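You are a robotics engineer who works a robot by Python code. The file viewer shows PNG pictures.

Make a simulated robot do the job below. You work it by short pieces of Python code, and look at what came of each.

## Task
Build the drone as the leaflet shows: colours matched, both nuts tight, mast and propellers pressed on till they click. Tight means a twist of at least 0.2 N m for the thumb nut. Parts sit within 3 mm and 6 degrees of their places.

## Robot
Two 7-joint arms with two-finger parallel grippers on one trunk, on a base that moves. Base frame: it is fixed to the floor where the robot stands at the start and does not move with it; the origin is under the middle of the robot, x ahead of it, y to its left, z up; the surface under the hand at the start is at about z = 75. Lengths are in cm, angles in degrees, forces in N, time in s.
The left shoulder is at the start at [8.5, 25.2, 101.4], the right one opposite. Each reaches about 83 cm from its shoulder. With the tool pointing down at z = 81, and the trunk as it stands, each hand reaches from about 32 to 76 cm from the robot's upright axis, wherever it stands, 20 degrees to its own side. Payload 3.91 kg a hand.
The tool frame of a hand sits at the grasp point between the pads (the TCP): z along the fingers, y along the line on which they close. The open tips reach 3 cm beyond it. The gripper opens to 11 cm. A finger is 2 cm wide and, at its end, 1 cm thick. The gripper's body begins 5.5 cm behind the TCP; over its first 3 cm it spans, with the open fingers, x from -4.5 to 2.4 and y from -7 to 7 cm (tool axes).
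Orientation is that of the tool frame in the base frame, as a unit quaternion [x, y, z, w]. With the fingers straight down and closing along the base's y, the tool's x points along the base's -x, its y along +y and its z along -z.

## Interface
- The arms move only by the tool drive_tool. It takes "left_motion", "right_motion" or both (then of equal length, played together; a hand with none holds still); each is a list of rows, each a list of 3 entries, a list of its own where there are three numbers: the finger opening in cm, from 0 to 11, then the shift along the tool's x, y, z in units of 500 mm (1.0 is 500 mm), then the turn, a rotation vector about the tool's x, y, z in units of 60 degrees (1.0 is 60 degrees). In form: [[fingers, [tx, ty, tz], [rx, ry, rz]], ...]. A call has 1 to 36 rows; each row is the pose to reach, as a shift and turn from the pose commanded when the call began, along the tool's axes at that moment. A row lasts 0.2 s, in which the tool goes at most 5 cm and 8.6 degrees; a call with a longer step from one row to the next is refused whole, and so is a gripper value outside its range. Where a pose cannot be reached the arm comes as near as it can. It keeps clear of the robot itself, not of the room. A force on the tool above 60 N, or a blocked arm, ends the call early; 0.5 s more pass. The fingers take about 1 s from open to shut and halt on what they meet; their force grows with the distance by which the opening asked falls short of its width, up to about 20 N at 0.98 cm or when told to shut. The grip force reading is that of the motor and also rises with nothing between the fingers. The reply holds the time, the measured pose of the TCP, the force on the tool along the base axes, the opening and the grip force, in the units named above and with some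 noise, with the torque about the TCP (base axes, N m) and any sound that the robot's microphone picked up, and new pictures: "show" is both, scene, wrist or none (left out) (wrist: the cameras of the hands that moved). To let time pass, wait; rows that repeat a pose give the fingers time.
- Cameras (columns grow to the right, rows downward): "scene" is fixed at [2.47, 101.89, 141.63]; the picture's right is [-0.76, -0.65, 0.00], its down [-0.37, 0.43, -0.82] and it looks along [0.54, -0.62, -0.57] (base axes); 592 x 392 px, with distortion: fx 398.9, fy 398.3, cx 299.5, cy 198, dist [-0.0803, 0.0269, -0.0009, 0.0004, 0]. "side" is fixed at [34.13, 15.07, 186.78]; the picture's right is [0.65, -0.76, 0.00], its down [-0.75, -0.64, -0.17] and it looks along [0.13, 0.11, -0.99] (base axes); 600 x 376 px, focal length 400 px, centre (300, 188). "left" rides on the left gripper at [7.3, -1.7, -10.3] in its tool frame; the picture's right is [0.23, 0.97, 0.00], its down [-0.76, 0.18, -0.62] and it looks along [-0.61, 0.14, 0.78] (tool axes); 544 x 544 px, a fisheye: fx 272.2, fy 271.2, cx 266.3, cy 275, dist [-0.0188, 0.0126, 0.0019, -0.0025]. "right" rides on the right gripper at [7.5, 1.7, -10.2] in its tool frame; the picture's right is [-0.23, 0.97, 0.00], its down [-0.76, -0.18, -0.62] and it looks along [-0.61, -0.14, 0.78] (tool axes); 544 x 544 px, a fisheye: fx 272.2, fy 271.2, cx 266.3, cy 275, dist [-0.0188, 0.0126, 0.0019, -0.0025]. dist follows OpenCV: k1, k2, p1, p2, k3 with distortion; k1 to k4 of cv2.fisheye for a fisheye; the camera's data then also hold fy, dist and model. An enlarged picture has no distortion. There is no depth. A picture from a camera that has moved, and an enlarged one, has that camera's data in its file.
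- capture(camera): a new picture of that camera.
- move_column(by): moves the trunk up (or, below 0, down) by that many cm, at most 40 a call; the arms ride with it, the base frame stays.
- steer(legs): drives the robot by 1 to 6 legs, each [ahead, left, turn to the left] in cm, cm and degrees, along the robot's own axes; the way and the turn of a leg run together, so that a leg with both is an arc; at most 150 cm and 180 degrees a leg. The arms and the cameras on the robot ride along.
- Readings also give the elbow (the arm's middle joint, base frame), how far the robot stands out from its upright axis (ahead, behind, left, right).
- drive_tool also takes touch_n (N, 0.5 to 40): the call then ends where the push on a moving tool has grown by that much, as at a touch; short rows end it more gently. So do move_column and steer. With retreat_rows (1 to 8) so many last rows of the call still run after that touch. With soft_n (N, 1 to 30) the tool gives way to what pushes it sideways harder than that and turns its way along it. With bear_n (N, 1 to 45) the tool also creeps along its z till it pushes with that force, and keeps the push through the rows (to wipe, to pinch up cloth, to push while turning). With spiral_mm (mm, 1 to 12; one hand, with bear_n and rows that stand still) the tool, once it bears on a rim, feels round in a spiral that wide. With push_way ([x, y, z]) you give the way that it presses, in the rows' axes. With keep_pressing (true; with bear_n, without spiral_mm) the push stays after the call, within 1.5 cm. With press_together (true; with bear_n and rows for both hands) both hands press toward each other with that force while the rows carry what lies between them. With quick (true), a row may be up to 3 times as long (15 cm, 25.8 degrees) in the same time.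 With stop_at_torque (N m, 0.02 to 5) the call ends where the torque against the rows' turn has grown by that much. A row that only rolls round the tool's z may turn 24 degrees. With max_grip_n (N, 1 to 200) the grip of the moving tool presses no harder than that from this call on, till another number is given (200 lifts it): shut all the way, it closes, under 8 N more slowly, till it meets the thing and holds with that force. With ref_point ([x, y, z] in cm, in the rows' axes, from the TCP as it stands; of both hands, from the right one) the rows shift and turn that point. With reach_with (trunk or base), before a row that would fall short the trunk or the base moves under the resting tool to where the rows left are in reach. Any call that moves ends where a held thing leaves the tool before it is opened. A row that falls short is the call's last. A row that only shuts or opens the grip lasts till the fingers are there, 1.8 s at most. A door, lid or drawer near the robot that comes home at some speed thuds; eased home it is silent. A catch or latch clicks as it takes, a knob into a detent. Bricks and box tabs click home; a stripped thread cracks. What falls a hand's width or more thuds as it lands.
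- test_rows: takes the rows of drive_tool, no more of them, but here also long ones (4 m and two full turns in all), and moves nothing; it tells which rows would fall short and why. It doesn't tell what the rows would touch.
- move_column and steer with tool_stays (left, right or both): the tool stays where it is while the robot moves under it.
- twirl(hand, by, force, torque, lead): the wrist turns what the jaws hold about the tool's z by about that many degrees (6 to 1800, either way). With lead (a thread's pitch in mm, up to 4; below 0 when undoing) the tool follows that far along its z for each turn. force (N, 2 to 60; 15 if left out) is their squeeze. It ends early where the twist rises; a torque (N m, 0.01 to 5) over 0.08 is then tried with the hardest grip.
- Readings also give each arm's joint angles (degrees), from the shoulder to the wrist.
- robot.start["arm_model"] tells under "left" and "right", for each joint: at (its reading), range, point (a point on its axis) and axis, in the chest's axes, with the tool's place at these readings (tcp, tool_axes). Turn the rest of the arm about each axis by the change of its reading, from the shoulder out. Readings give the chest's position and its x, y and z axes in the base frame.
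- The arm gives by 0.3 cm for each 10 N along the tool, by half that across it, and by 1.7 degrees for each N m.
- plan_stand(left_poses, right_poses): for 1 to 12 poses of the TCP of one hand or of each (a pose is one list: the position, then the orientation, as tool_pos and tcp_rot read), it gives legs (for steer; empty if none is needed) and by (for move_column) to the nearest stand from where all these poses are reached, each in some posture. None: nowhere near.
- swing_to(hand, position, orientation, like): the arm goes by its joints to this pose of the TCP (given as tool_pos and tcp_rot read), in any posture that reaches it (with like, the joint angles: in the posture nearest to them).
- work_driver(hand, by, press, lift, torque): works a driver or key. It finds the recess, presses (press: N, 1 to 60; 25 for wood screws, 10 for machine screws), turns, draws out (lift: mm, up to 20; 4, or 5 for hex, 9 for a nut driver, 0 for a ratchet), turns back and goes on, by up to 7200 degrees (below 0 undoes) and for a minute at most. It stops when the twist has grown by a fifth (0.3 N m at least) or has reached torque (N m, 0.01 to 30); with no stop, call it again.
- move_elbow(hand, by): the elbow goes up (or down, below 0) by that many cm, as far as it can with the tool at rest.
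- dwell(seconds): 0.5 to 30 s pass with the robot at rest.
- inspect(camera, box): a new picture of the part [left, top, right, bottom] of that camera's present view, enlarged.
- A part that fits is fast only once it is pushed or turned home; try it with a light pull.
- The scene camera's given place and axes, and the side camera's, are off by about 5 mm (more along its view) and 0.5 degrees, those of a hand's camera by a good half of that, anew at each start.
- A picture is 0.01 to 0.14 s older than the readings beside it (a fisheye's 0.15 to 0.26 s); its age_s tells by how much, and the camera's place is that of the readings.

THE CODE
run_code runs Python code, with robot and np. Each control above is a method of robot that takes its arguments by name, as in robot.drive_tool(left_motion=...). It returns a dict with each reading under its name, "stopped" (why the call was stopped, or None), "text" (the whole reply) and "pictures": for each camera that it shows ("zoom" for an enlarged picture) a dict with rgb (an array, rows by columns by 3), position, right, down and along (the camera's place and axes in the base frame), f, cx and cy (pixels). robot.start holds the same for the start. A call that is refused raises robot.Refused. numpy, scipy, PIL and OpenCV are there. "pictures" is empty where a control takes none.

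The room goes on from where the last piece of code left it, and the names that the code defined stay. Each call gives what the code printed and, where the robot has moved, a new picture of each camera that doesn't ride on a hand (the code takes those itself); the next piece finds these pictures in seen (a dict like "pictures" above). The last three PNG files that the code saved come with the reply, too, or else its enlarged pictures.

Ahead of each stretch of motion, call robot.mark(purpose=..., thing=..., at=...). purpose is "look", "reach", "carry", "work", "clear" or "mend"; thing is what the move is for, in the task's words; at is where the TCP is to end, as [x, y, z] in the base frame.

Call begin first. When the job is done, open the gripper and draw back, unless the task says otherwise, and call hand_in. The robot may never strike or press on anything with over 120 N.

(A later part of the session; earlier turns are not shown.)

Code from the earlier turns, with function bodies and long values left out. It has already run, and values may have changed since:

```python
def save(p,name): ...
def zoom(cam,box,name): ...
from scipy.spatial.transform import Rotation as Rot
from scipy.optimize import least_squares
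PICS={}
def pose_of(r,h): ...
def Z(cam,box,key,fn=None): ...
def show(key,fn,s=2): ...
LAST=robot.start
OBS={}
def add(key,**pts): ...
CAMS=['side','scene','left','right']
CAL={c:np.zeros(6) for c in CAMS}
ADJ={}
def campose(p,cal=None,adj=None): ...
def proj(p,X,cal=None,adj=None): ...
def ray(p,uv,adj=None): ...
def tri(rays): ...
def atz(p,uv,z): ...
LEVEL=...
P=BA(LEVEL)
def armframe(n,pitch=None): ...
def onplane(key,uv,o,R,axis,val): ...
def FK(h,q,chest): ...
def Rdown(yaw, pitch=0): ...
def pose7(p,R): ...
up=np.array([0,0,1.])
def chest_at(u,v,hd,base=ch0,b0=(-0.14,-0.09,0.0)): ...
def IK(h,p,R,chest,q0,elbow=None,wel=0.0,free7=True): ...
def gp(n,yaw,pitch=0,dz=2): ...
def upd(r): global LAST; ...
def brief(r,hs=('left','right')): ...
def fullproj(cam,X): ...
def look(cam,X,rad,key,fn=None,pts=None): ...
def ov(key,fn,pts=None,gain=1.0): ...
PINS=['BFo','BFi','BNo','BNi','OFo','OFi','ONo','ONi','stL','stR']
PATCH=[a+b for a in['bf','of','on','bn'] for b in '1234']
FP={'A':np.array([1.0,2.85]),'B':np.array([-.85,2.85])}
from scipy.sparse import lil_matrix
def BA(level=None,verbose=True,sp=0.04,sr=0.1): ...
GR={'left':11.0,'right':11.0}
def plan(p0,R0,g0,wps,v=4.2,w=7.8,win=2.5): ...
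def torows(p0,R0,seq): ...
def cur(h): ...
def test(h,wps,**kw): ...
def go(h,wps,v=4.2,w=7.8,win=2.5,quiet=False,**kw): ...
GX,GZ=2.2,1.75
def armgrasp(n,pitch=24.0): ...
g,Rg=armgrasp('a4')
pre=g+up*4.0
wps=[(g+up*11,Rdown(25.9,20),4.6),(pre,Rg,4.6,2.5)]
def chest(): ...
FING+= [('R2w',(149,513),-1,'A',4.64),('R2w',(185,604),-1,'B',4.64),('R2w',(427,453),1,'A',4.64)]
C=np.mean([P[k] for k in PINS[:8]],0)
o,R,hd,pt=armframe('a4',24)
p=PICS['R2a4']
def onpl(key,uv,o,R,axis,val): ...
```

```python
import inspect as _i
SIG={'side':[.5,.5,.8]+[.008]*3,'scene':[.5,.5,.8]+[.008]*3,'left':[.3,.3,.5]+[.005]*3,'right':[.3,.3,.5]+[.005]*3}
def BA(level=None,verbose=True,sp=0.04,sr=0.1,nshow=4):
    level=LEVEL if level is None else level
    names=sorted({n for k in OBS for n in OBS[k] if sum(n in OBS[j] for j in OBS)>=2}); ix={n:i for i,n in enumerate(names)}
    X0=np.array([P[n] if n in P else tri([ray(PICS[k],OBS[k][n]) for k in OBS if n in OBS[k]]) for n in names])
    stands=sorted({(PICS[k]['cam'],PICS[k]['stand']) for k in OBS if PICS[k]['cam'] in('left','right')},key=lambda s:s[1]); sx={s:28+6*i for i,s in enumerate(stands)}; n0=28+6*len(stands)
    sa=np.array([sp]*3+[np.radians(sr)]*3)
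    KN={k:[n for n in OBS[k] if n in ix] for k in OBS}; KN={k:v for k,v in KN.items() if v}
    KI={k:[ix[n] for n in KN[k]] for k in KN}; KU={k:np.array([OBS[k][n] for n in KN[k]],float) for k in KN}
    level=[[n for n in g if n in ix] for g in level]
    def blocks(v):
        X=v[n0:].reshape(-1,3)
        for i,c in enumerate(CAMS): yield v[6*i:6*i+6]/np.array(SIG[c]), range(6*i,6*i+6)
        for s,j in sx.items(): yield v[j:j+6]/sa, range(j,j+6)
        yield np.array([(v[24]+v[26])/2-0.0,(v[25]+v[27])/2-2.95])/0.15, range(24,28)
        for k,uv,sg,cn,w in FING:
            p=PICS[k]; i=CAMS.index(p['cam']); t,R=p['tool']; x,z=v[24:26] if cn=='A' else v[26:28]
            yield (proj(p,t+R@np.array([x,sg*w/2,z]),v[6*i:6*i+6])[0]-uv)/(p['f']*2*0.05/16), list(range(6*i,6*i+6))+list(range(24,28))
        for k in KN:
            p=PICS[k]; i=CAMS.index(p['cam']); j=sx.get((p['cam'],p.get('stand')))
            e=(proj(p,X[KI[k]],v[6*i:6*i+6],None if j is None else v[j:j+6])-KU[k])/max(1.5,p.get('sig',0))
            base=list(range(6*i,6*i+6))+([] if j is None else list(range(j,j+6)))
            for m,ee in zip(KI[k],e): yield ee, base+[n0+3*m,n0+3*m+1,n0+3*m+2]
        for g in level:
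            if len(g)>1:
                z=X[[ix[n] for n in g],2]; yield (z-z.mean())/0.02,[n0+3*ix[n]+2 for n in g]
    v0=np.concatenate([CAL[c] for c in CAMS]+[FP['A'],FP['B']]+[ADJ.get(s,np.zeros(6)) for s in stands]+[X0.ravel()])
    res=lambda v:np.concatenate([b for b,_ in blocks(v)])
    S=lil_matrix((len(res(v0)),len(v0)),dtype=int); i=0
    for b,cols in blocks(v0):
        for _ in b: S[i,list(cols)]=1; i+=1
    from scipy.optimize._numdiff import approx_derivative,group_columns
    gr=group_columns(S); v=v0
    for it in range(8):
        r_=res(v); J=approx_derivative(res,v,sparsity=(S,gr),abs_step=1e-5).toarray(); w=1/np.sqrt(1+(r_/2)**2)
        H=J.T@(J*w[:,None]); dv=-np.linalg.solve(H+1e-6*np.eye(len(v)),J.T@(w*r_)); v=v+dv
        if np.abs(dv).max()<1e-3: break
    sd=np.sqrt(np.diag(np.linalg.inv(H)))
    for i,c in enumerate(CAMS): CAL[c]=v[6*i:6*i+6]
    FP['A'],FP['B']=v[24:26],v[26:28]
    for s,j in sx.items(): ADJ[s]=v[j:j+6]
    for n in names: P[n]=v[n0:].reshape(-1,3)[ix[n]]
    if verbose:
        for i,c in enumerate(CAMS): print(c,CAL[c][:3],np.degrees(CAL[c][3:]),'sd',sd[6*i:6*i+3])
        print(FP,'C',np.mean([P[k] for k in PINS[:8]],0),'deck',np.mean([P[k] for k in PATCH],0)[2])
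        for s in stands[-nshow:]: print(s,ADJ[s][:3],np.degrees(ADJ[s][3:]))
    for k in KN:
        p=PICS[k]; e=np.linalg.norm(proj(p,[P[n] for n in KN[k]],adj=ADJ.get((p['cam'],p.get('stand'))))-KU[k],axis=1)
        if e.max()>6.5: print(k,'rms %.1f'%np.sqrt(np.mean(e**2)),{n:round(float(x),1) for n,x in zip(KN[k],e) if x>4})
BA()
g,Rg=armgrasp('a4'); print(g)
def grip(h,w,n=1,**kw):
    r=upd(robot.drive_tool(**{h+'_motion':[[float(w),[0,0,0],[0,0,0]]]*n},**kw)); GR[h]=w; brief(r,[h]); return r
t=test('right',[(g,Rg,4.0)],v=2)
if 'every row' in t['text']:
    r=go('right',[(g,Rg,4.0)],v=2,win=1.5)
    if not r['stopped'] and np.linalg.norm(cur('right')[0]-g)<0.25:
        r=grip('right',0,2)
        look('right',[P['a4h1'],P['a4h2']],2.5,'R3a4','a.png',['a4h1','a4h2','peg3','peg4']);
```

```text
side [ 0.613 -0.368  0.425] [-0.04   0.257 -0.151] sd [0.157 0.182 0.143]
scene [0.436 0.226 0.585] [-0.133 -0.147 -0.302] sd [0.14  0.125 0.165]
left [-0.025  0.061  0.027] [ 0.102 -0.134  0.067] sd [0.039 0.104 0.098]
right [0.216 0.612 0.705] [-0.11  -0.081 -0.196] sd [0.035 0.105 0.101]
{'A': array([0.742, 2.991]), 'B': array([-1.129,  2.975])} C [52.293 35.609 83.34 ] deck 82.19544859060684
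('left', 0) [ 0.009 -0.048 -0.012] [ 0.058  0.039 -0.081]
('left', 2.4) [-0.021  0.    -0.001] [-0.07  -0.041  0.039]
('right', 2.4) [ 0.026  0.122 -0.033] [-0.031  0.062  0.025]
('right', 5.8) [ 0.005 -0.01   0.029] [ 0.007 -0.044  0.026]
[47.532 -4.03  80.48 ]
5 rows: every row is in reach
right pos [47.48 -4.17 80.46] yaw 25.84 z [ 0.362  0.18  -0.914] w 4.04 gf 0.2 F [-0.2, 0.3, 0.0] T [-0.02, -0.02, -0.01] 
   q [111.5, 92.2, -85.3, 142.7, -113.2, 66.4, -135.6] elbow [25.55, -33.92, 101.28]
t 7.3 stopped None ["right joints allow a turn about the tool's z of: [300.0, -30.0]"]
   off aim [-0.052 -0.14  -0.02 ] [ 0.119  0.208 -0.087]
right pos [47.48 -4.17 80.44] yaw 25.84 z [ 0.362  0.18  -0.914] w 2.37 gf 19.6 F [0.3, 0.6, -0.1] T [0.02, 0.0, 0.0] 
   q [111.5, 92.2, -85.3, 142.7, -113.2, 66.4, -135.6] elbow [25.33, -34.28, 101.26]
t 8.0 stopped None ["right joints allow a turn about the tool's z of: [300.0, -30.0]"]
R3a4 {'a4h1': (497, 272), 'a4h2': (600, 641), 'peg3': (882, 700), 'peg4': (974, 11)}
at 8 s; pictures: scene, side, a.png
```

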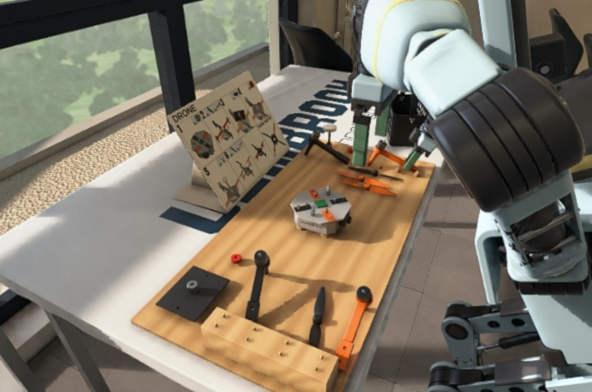

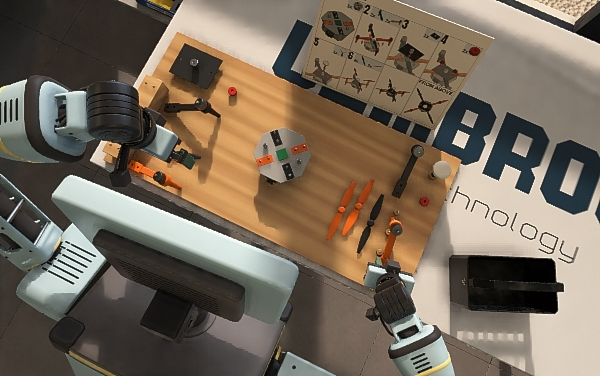

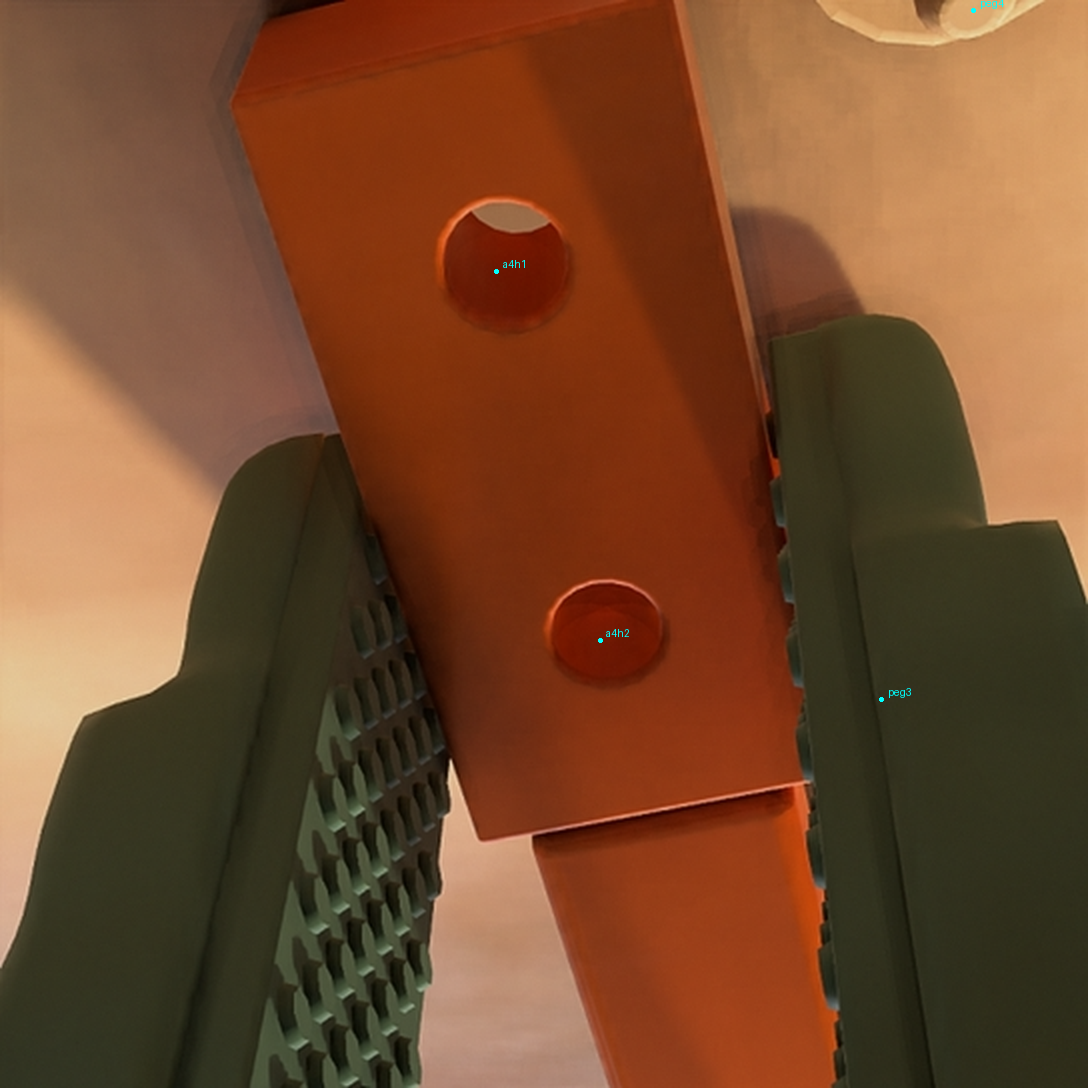

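```python
def bodyframe():
    Cc=np.mean([P[k] for k in PINS[:8]],0); zd=np.mean([P[k] for k in PATCH],0)[2]
    angs=[np.degrees(np.arctan2(*(P[a+'o']-P[b+'o'])[[1,0]]))+d for a,b,d in[('BF','BN',0),('OF','ON',90)]]
    return np.array([Cc[0],Cc[1],zd]),float(np.mean(angs))
OFFS={'BF':0,'OF':-90,'BN':-180,'ON':-270}
def armplace(slot,dz=0):
    Cb,a=bodyframe(); hd=a+OFFS[slot]; d=np.array([np.cos(np.radians(hd)),np.sin(np.radians(hd)),0])
    return Cb+d*(3.8+GX)+up*(1.5+GZ+dz),Rdown(hd),hd
tp,Rt,hd=armplace('OF',2.2); print(tp,hd)
p0,R0=cur('right')
wps=[(p0+up*3+[0.3,0.3,0],R0,0,2.5),(np.array([49.0,0,91]),Rdown(22,12),0),(np.array([tp[0]-1,tp[1]-4,92]),Rdown(hd+4),0),(tp+up*2,Rt,0,3),(tp,Rt,0,2)]
t=test('right',wps)
if 'every row' in t['text']:
    robot.mark(purpose='carry',thing='orange arm (right)',at=[float(x) for x in armplace('OF')[0]])
    r=go('right',wps)
    t_,R_=cur('right')
    look('right',[t_+R_@[3.4,0,1.75],t_+R_@[-1.5,0,1.75]],2.0,'R4h','a.png',PINS+PATCH)
    look('right',C,6.5,'R4b','b.png',PINS+PATCH);
```

```text
[57.509 32.643 87.645] -29.624539219731673
16 rows: every row is in reach
right pos [57.26 32.8  87.53] yaw -29.18 z [ 0.006 -0.002 -1.   ] w 2.37 gf 20.3 F [0.3, -0.8, -0.2] T [0.03, 0.1, 0.02] 
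   q [127.5, 10.1, -84.2, 72.5, -89.9, 96.6, -72.9] elbow [47.56, 3.8, 103.13]
t 11.7 stopped None ["right joints allow a turn about the tool's z of: [240.0, -90.0]"]
   off aim [-0.249  0.157 -0.115] [-0.088 -0.332  0.441]
R4h {'OFo': (605, 527), 'OFi': (532, 225), 'stR': (1, 381), 'of1': (756, 532), 'of2': (503, 580), 'of3': (354, 53)}
R4b {'BFi': (920, 484), 'BNo': (38, 726), 'BNi': (232, 672), 'OFi': (647, 933), 'ONi': (435, 62), 'stR': (350, 1020), 'bf3': (820, 619), 'bf4': (790, 379), 'of3': (548, 837), 'of4': (713, 799), 'on3': (597, 213), 'on4': (390, 281), 'bn1': (64, 816), 'bn3': (309, 519), 'bn4': (384, 733)}
at 12 s; pictures: scene, side, a.png, b.png
```

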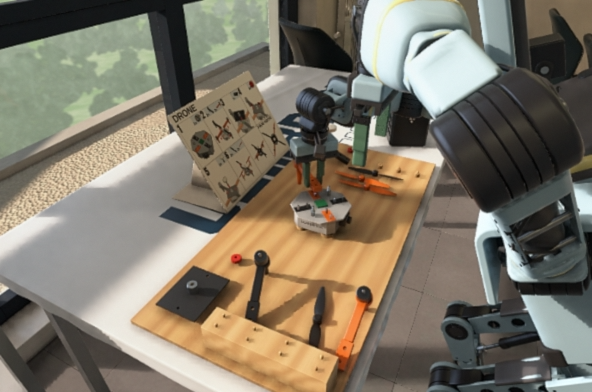

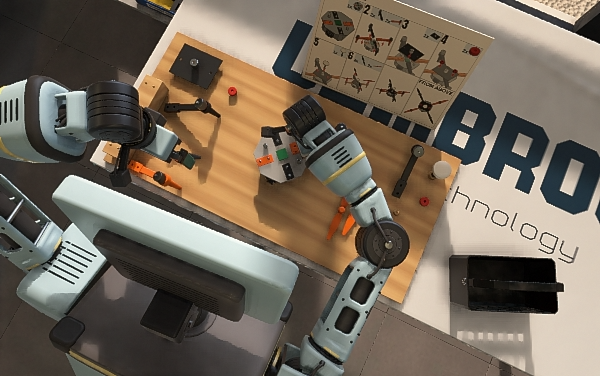

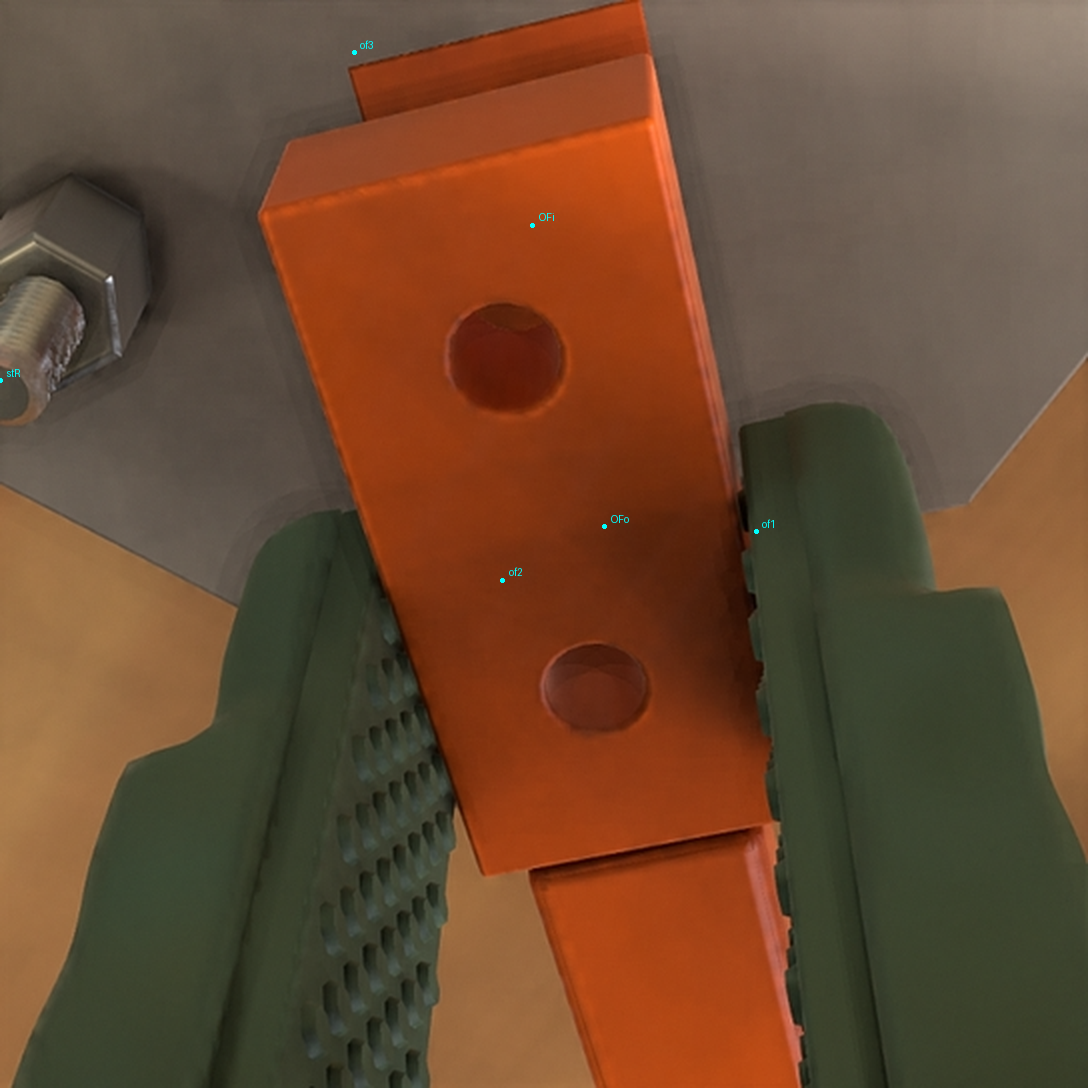

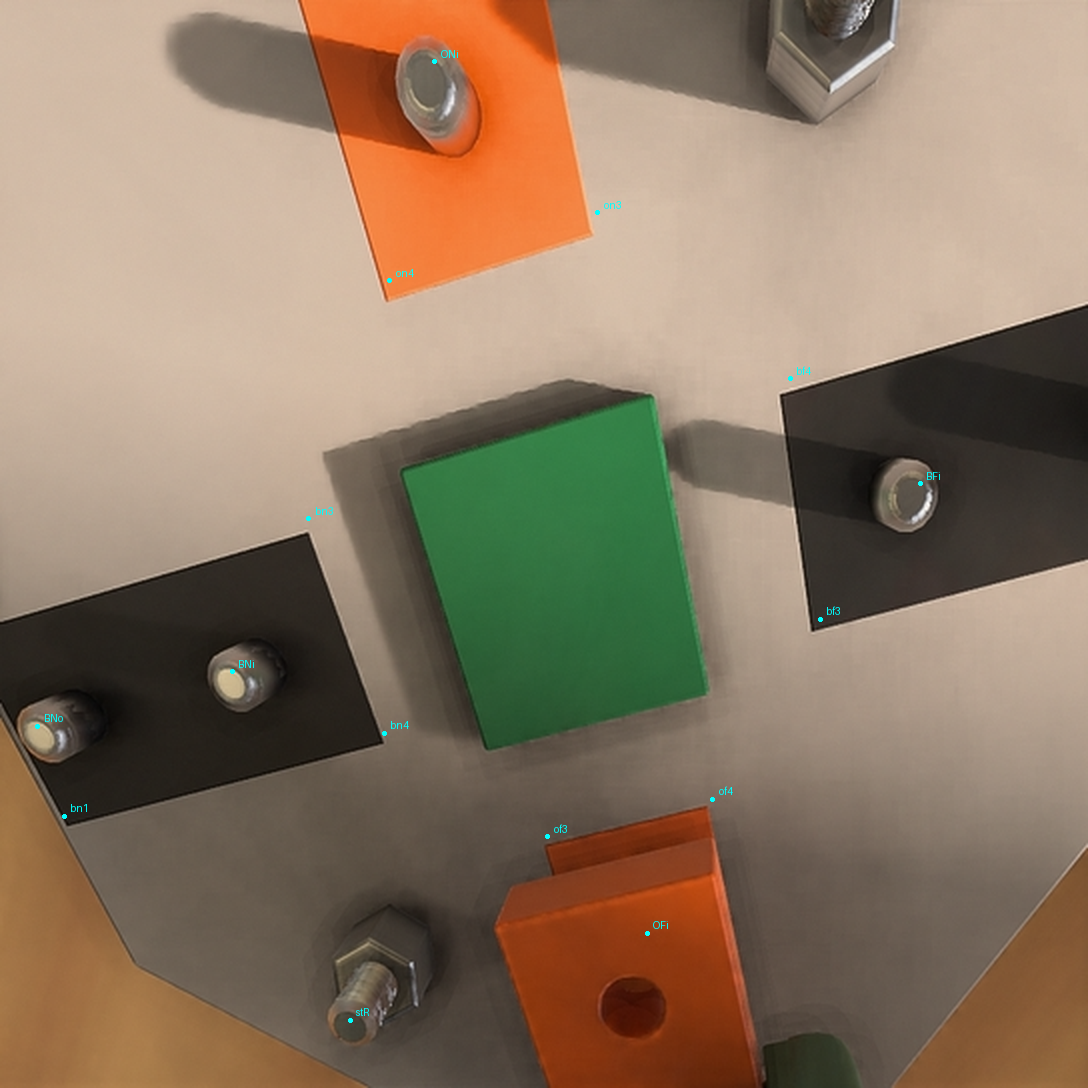

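```python
add('R4b',BFi=(909,498),BNo=(39,738),BNi=(230,683),ONi=(424,80),stR=(349,1027),bf3=(812,631),bf4=(780,395),of3=(546,846),of4=(708,807),on3=(592,235),on4=(386,301),bn1=(67,826),bn3=(309,533),bn4=(384,743),o4=(136,966)); PICS['R4b']['sig']=2
BA()
def padj(p): return ADJ.get((p['cam'],p.get('stand')))
def fitpose(views,o0,R0,prior=None,verbose=True):
    # views: list of (key,[(model xyz,uv),...])
    def f(v):
        R=Rot.from_rotvec(v[3:]).as_matrix()@R0; out=[]
        for k,pr in views:
            out.append((proj(PICS[k],o0+v[:3]+np.array([m for m,_ in pr])@R.T,adj=padj(PICS[k]))-np.array([u for _,u in pr])).ravel()/2)
        if prior is not None: out.append(v/np.array(prior))
        return np.concatenate(out)
    s=least_squares(f,np.zeros(6),loss='soft_l1',f_scale=2); R=Rot.from_rotvec(s.x[3:]).as_matrix()@R0
    sd=np.sqrt(np.diag(np.linalg.inv(s.jac.T@s.jac)))
    if verbose: print('res',np.round(s.fun*2,1),'sd',sd[:3],np.degrees(sd[3:]))
    return o0+s.x[:3],R
def ypr(R): return Rot.from_matrix(R).as_euler('ZYX',degrees=True)
AMOD=dict(h1=(0,0,0),h2=(2.4,0,0),tl=(-1.18,-1.18,0),tr=(-1.18,1.18,0),fl=(3.74,-1.18,0),fr=(3.74,1.18,0),bl=(-1.19,-1.19,-1.49),br=(-1.19,1.19,-1.49),sh=(12.7,0,3.03))
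def armobs(**kw): return [(AMOD[k],v) for k,v in kw.items()]
def held_guess(h):
    t_,R_=cur(h); return t_+R_@[GX,0,GZ],R_@np.diag([-1.,1,-1])
o0,Ra0=held_guess('right')
o,Ra=fitpose([('R4h',armobs(h1=(505,358),h2=(595,688),tl=(259,215),tr=(651,119),fl=(484,876),bl=(289,141),br=(651,54)))],o0,Ra0)
print(o,ypr(Ra),'in tool',(o-cur('right')[0])@cur('right')[1],ypr(Ra0.T@Ra))
t3,R3=PICS['R3a4']['tool']; o3,Ra3=fitpose([('R3a4',armobs(h1=(504,264),h2=(606,633),tl=(231,104),fl=(480,841),fr=(808,783),bl=(266,16)))],t3+R3@[GX,0,GZ],R3@np.diag([-1.,1,-1]))
print('at pick',(o3-t3)@R3,ypr((R3@np.diag([-1.,1,-1])).T@Ra3))
pts={k:o+Ra@np.array(v) for k,v in AMOD.items()}
look('scene',[o,pts['sh'],C,pts['sh']-up*9],2,'C4','a.png',pts)
look('left',[o,pts['sh'],C,pts['sh']-up*9],2,'L4','b.png',pts)
look('side',[o,pts['sh']],3,'S4','c.png',pts);
```

```text
side [ 0.532 -0.276  0.392] [-0.039  0.289 -0.108] sd [0.151 0.171 0.135]
scene [0.446 0.244 0.548] [-0.138 -0.108 -0.285] sd [0.13  0.124 0.152]
left [-0.002 -0.012 -0.021] [ 0.102 -0.165  0.092] sd [0.037 0.093 0.092]
right [0.216 0.553 0.604] [-0.084 -0.177 -0.167] sd [0.034 0.094 0.086]
{'A': array([0.848, 2.971]), 'B': array([-1.025,  2.96 ])} C [52.216 35.566 83.324] deck 82.16966329120953
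('left', 2.4) [-0.011  0.005 -0.011] [-0.066 -0.047  0.038]
('right', 2.4) [ 0.041  0.144 -0.058] [-0.025  0.041  0.044]
('right', 5.8) [ 0.005 -0.014  0.03 ] [ 0.005 -0.044  0.038]
('right', 11.7) [-0.018  0.023  0.022] [ 0.009  0.038 -0.067]
res [ 0.2  1.3  0.8  1.5  1.9 -0.4 -1.   0.1 -1.4  0.1  2.1 -0.1 -2.8 -2.6] sd [0.01  0.012 0.039] [0.457 0.413 0.176]
[55.42  33.724 85.695] [-29.06   -1.234  -0.126] in tool [ 2.067 -0.093  1.823] [ 0.125 -0.902 -0.212]
res [-0.1  2.2 -2.5  2.1 -0.2 -1.8 -4.1  0.  21.6 -5.8  1.3  1. ] sd [0.032 0.009 0.035] [0.435 0.439 0.38 ]
at pick [2.095 0.102 2.008] [-0.162 -0.623  0.402]
C4 {'h1': (652, 481), 'h2': (608, 418), 'tl': (729, 501), 'tr': (618, 524), 'fl': (638, 374), 'fr': (530, 395), 'bl': (727, 563), 'br': (616, 586), 'sh': (437, 52)}
L4 {'h1': (755, 484), 'h2': (662, 552), 'tl': (742, 396), 'tr': (859, 502), 'fl': (552, 539), 'fr': (670, 637), 'bl': (780, 355), 'br': (893, 460), 'sh': (203, 921)}
S4 {'h1': (79, 576), 'h2': (242, 518), 'tl': (28, 682), 'fl': (362, 563), 'fr': (303, 408), 'bl': (31, 710), 'sh': (955, 201)}
at 12 s; pictures: a.png, b.png, c.png
```

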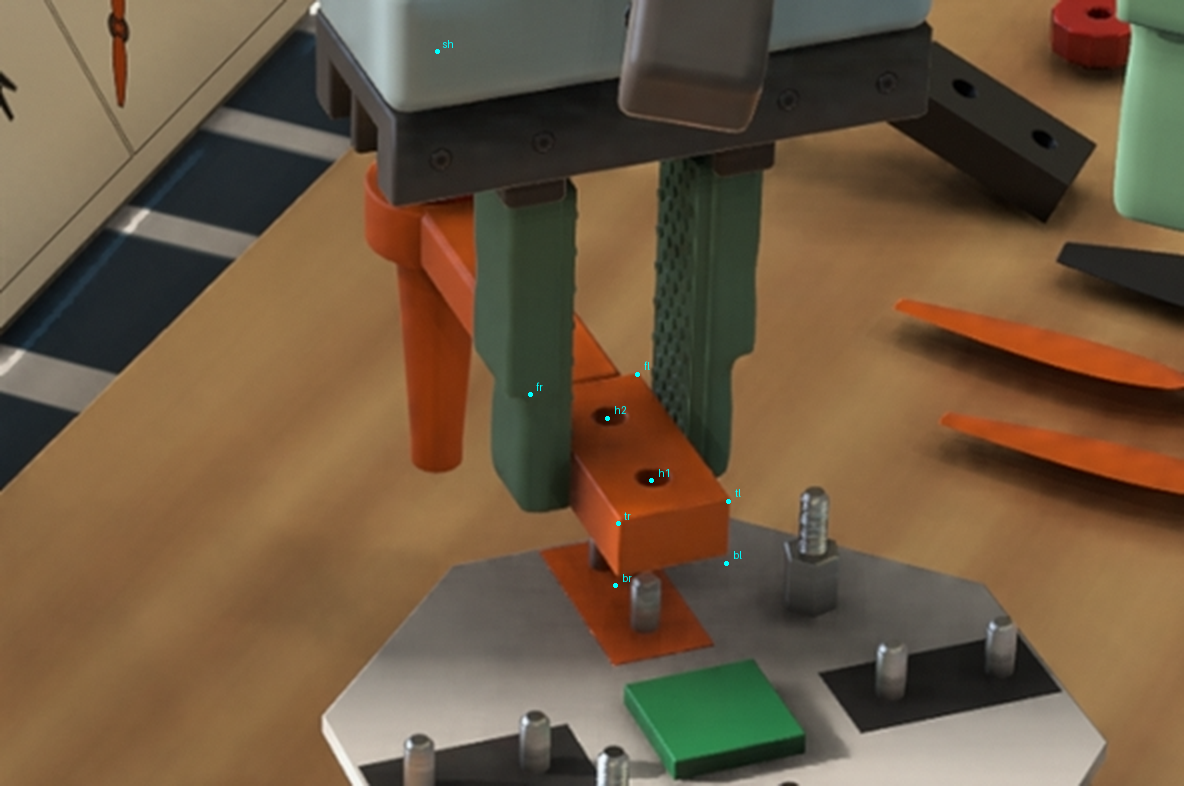

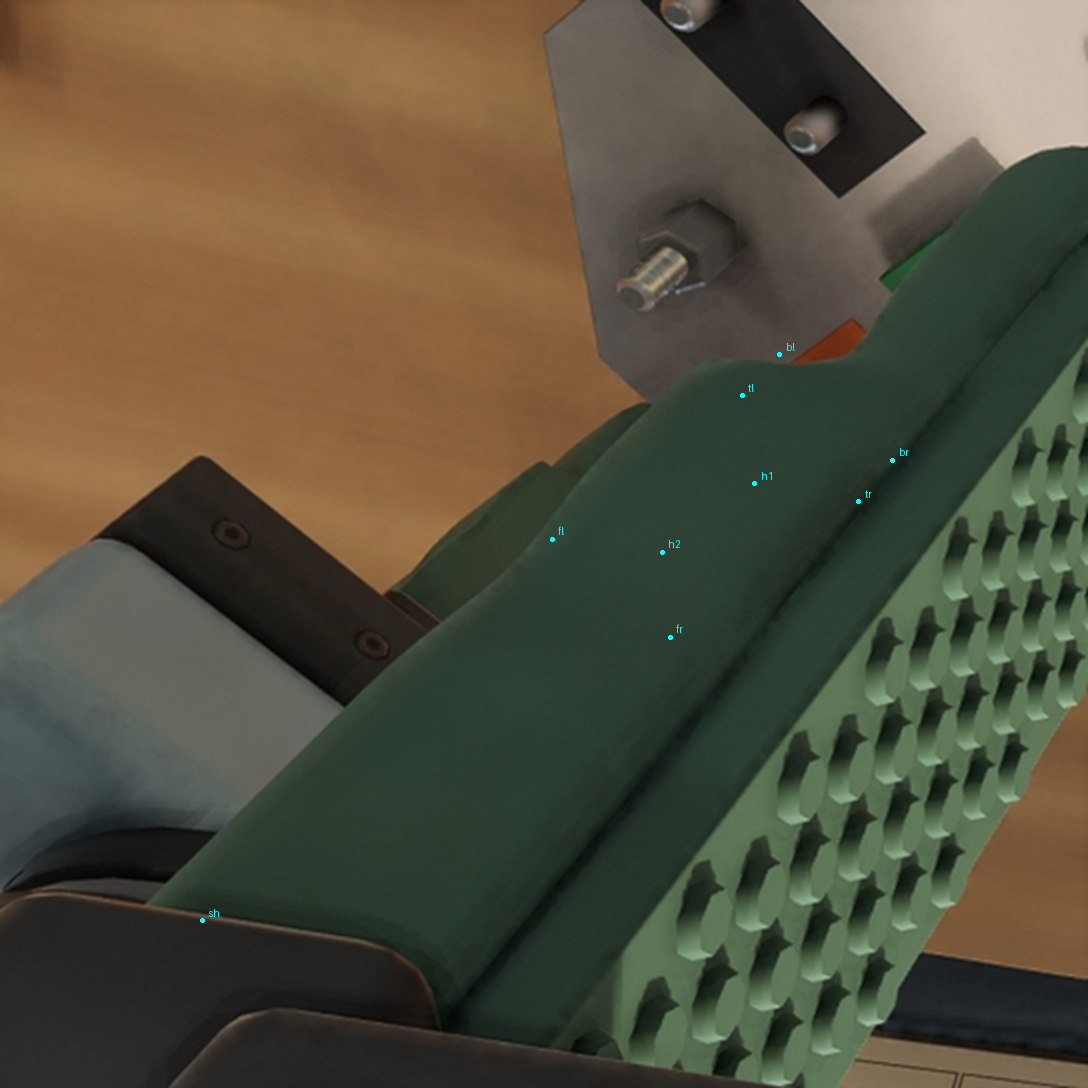

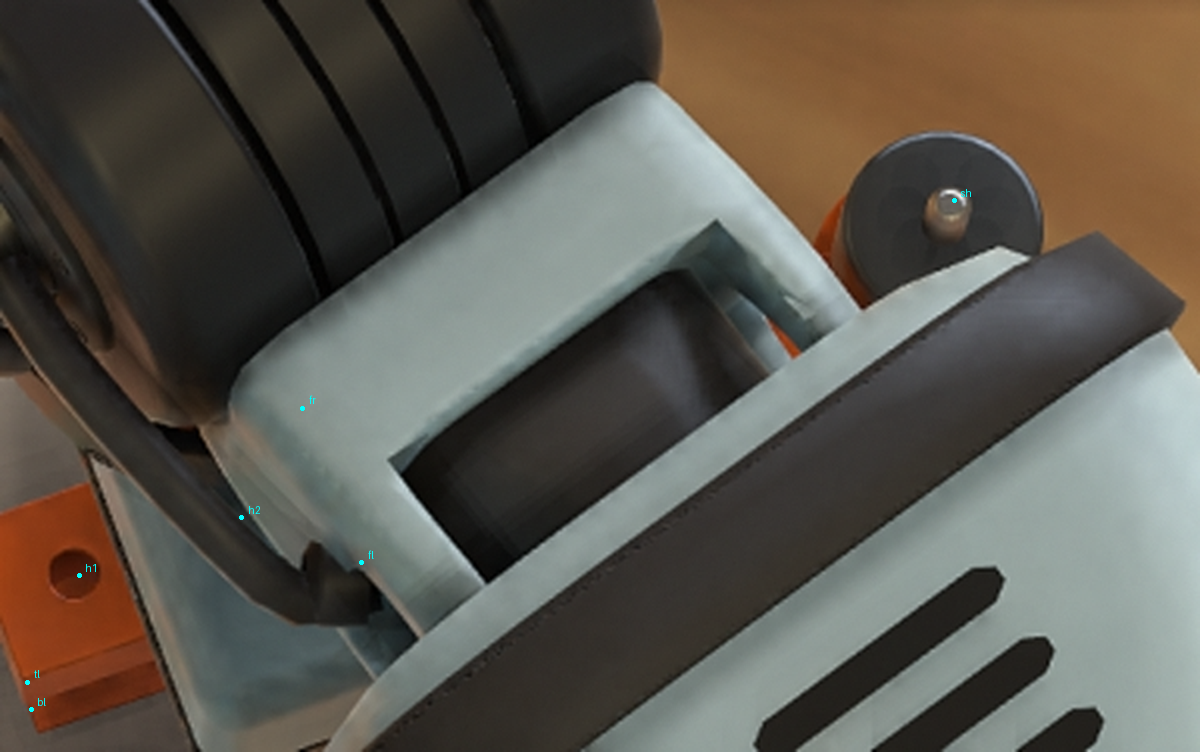

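```python
for th in [1.1,1.2,1.3,1.4]:
    AMOD['bl']=(-1.19,-1.19,-th); AMOD['br']=(-1.19,1.19,-th)
    print('thick',th)
    o3,Ra3=fitpose([('R3a4',armobs(h1=(504,264),h2=(606,633),tl=(231,104),fl=(480,841),fr=(808,783),bl=(266,16)))],t3+R3@[GX,0,GZ],R3@np.diag([-1.,1,-1]))
    print('  at pick',(o3-t3)@R3,ypr((R3@np.diag([-1.,1,-1])).T@Ra3))
    o,Ra=fitpose([('R4h',armobs(h1=(505,358),h2=(595,688),tl=(259,215),tr=(651,119),fl=(484,876),bl=(289,141),br=(651,54))),
      ('C4',armobs(h1=(652,478),h2=(609,416),tl=(729,499),tr=(620,520),bl=(727,553),br=(620,575),fl=(638,374))),('S4',armobs(h1=(75,574),sh=(950,202)))],o0,Ra0)
    print('  ',o,ypr(Ra),'in tool',(o-cur('right')[0])@cur('right')[1],ypr(Ra0.T@Ra))
print(onpl('C4',(437,462),o,Ra,0,12.7))
o3_,R3_,_,_=armframe('a3'); print(onpl('C0a3',(167,530),o3_,R3_,1,0), onpl('C0a3',(763,688),o3_,R3_,1,1.2), onpl('C0a3',(578,571),o3_,R3_,1,1.2))
```

```text
thick 1.1
res [ 1.3  1.7 -1.3  2.4 -0.7 -8.  -3.9 -5.9 24.2 -0.6 -0.4  9.1] sd [0.063 0.013 0.066] [0.493 0.964 0.429]
  at pick [2.154 0.133 1.854] [-0.355  0.452  3.218]
res [-0.2 -1.6  2.2  0.2 -0.4 -5.  -1.  -3.9  0.2 -2.5 -4.2 11.   1.8  7.1  0.1  0.8 -1.1  0.9  0.5  1.1 -0.9  0.1 -0.2 -6.8 -3.9 -8.4 -0.8  0.1  0.2  0.6  3.
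  0.2] sd [0.009 0.01  0.024] [0.478 0.484 0.147]
   [55.383 33.762 85.78 ] [-28.872  -0.928   1.223] in tool [ 2.118 -0.078  1.738] [ 0.313 -0.595  1.138]
thick 1.2
res [ 1.3  2.1 -1.4  2.9 -1.  -6.5 -4.2 -4.  23.9 -1.4  0.   5.4] sd [0.049 0.011 0.052] [0.461 0.73  0.416]
  at pick [2.15  0.132 1.861] [-0.359  0.371  2.496]
res [-0.2 -0.9  2.1  0.4 -0.6 -4.  -0.8 -3.3  0.  -2.3 -2.9  6.8  1.2  3.   0.1  0.5 -1.1  0.9  0.5  0.5 -1.  -0.1 -0.3 -3.2 -3.9 -4.4 -0.8  0.1  0.4  0.5  3.3
  0.2] sd [0.008 0.009 0.022] [0.431 0.416 0.141]
   [55.385 33.761 85.784] [-28.899  -0.773   0.973] in tool [ 2.115 -0.078  1.733] [ 0.286 -0.44   0.888]
thick 1.3
res [ 0.9  2.5 -1.7  3.  -1.  -4.7 -4.2 -2.3 23.3 -2.6  0.5  3.3] sd [0.039 0.01  0.043] [0.443 0.583 0.399]
  at pick [2.135 0.124 1.896] [-0.31   0.127  1.778]
res [-0.1  0.3  1.9  1.3 -0.7 -2.4 -0.5 -2.  -0.4 -1.2 -1.8  3.3  0.5 -0.4  0.   0.1 -1.1  0.6  0.4 -0.2 -1.1 -0.4 -0.2  0.2 -3.9 -0.6 -0.6 -0.4  0.7  0.2  3.8
 -0. ] sd [0.007 0.008 0.02 ] [0.382 0.36  0.135]
   [55.389 33.758 85.792] [-28.947  -0.67    0.683] in tool [ 2.11  -0.079  1.726] [ 0.238 -0.337  0.597]
thick 1.4
res [ 0.4  2.5 -2.1  2.7 -0.6 -3.  -4.2 -1.  22.5 -4.2  1.   1.9] sd [0.034 0.01  0.038] [0.437 0.492 0.387]
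  at pick [2.114 0.113 1.95 ] [-0.235 -0.232  1.057]
res [-0.1  1.6  1.7  2.4 -0.7 -1.  -0.3 -0.9 -0.8  0.2 -0.7  0.1 -0.5 -3.3 -0.  -0.3 -1.   0.3  0.4 -0.8 -1.2 -0.5 -0.2  3.7 -3.9  3.4 -0.5 -0.9  1.1  0.1  4.1
 -0.6] sd [0.007 0.008 0.021] [0.363 0.341 0.135]
   [55.394 33.754 85.797] [-28.993  -0.666   0.382] in tool [ 2.105 -0.08   1.721] [ 0.192 -0.333  0.297]
[12.7   -0.142 -7.506]
[12.638  0.    -7.206] [-1.211  1.2   -1.266] [ 3.719  1.2   -1.265]
at 12 s; pictures: none, as the robot has not moved
```

```python
TH=1.32; AMOD['bl']=(-1.19,-1.19,-TH); AMOD['br']=(-1.19,1.19,-TH)
o,Ra=fitpose([('R4h',armobs(h1=(505,358),h2=(595,688),tl=(259,215),tr=(651,119),fl=(484,876),bl=(289,141),br=(651,54))),
      ('C4',armobs(h1=(652,478),h2=(609,416),tl=(729,499),tr=(620,520),bl=(727,553),br=(620,575),fl=(638,374))),('S4',armobs(h1=(75,574),sh=(950,202)))],o0,Ra0,verbose=False)
def toolfor(h,key,o,Ra,ot,Rt):
    # tool pose (as the readings give it) that puts the held part (o,Ra) at (ot,Rt)
    t_,R_=PICS[key]['tool']; D=Rt@Ra.T
    return ot+D@(t_-o),D@R_
def armtarget(slot,pitch=0.2):
    Cb,a=bodyframe(); hd=a+OFFS[slot]; d=np.array([np.cos(np.radians(hd)),np.sin(np.radians(hd)),0])
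    return Cb+d*3.8+up*TH,Rot.from_euler('ZY',[hd,-pitch],degrees=True).as_matrix()
tp,Rt=toolfor('right','R4h',o,Ra,*armtarget('OF')); print(tp,cur('right')[0])
r=go('right',[(tp+up*1.5,Rt,0)],v=1,win=1)
def lower(h,tp,Rt,dz,touch=5,step=0.3):
    p0,R0=cur(h); n=max(2,int(np.ceil(abs(p0[2]-tp[2]-dz)/step)))
    seq=[(np.array([tp[0],tp[1],p0[2]+(tp[2]+dz-p0[2])*(i+1)/n]),Rt,GR[h]) for i in range(n)]
    r=upd(robot.drive_tool(**{h+'_motion':torows(p0,R0,seq)},touch_n=touch)); brief(r,[h]); print('   from seat',cur(h)[0]-tp); return r
if np.linalg.norm((cur('right')[0]-tp)[:2])<0.15:
    r=lower('right',tp,Rt,-0.3)
    t_,R_=cur('right'); look('right',[t_+R_@[3.4,0,1.75],t_+R_@[-1.5,0,1.75]],2.5,'R5h','a.png',PINS+PATCH)
    look('scene',[P['OFi'],P['OFo']],4,'C5','b.png');
```

```text
[57.397 32.714 85.208] [57.26 32.8  87.53]
right pos [57.5  32.61 86.74] yaw -30.02 z [-0.006 -0.009 -1.   ] w 2.37 gf 20.4 F [0.2, 0.2, -0.5] T [0.02, 0.08, 0.0] 
   q [126.8, 9.8, -84.6, 71.6, -89.9, 96.5, -72.8] elbow [47.77, 3.71, 102.61]
t 12.5 stopped None ["right joints allow a turn about the tool's z of: [240.0, -90.0]"]
   off aim [ 0.103 -0.104  0.032] [-0.086 -0.007 -0.111]
right pos [57.44 32.77 86.51] yaw -30.02 z [-0.006 -0.009 -1.   ] w 2.37 gf 20.0 F [0.9, -0.5, -0.2] T [0.02, 0.07, -0.02] 
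   q [126.5, 9.7, -84.7, 71.7, -90.1, 96.2, -72.6] elbow [47.89, 3.74, 102.31]
t 13.8 stopped stopped in row 4 (right hand): the force on the tool changed by as much as was asked; the commanded pose now lies on the row's line, as far along as the tool got ["right joints allow a turn about the tool's z of: [240.0, -100.0]", "stopped in row 4 (right hand): the force on the tool changed by as much as was asked; the commanded pose now lies on the row's line, as far along as the tool got"]
   from seat [0.043 0.056 1.302]
R5h {'OFo': (592, 596), 'OFi': (516, 314), 'stR': (6, 471), 'of1': (739, 595), 'of2': (501, 642), 'of3': (348, 152), 'of4': (627, 83)}
at 14 s; pictures: scene, side, a.png, b.png
```

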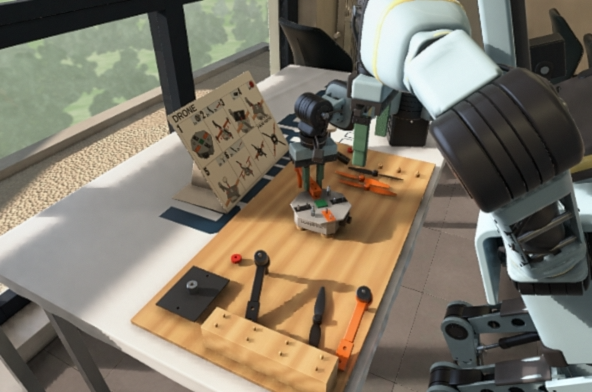

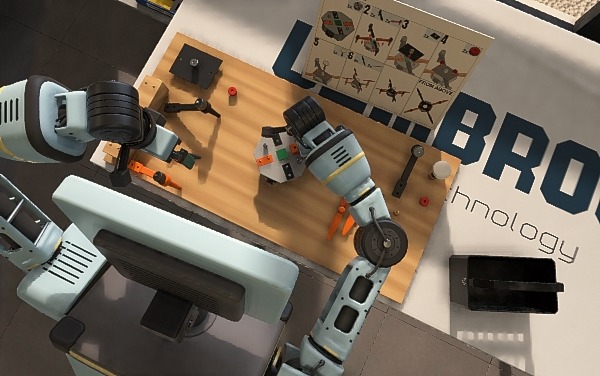

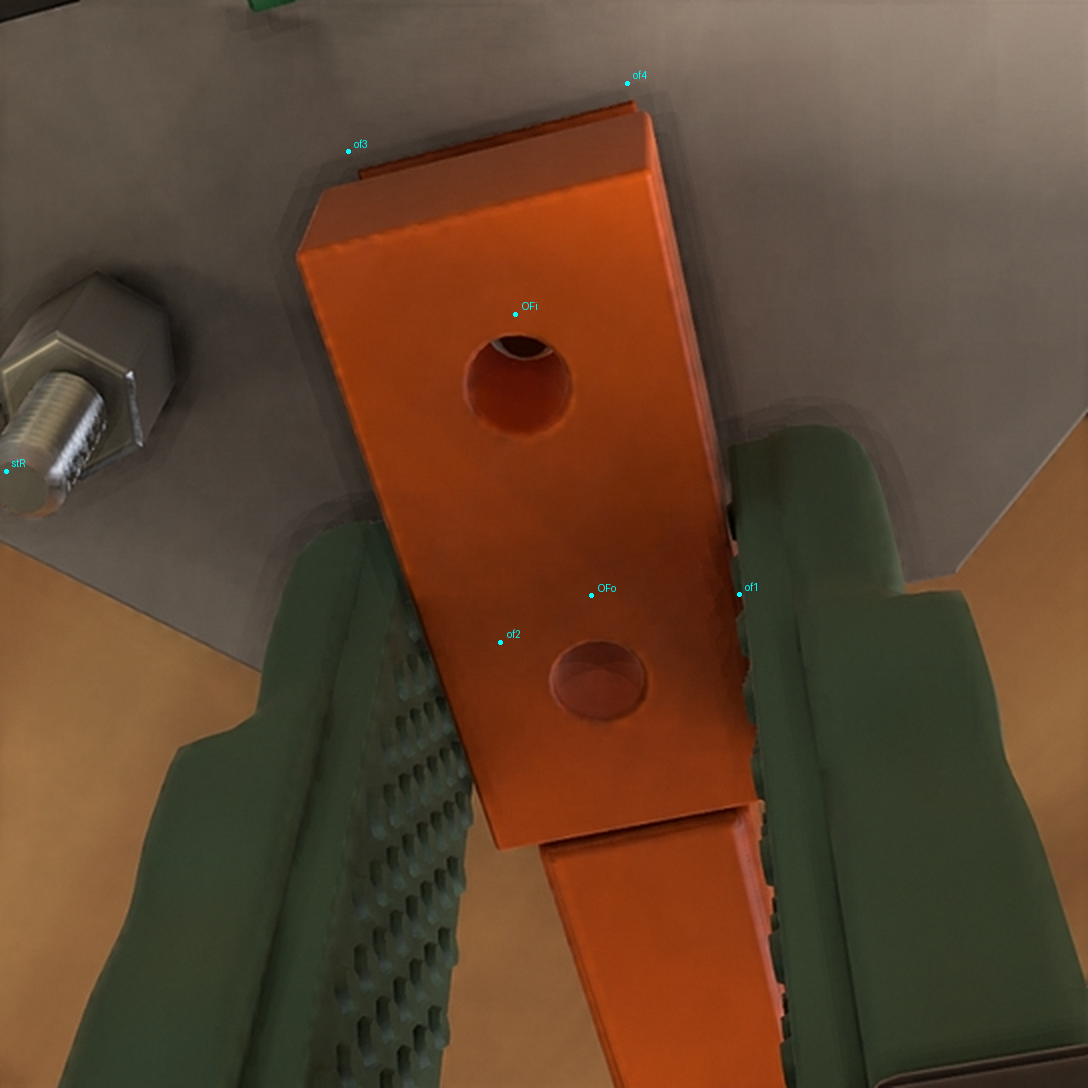

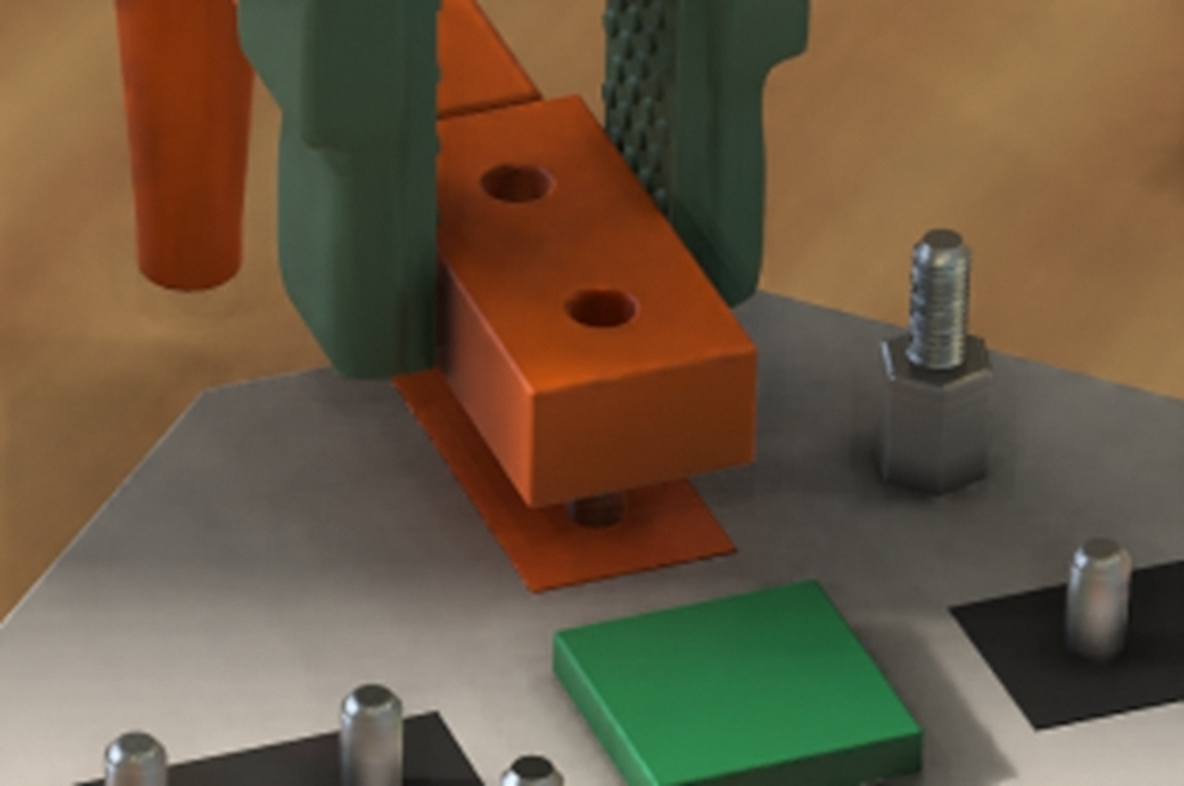

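```python
look('right',C,6.5,'R5b','a.png',PINS+PATCH)
ov('C5','b.png',PINS+PATCH)
```

```text
R5b {'BFi': (916, 524), 'BNo': (74, 773), 'BNi': (256, 718), 'OFi': (661, 961), 'ONi': (426, 115), 'stR': (375, 1049), 'bf3': (823, 658), 'bf4': (789, 425), 'of3': (567, 870), 'of4': (724, 831), 'on3': (599, 268), 'on4': (399, 339), 'bn1': (110, 857), 'bn2': (4, 674), 'bn3': (330, 571), 'bn4': (408, 773)}
C5 {'BFo': (135, 747), 'BFi': (373, 697), 'BNi': (1100, 550), 'OFo': (514, 291), 'OFi': (598, 417), 'stL': (533, 770), 'stR': (943, 241), 'bf3': (436, 711), 'of1': (379, 360), 'of2': (581, 322), 'of3': (737, 552), 'of4': (532, 591), 'bn3': (1035, 730), 'bn4': (948, 608)}
at 14 s; pictures: a.png, b.png
```

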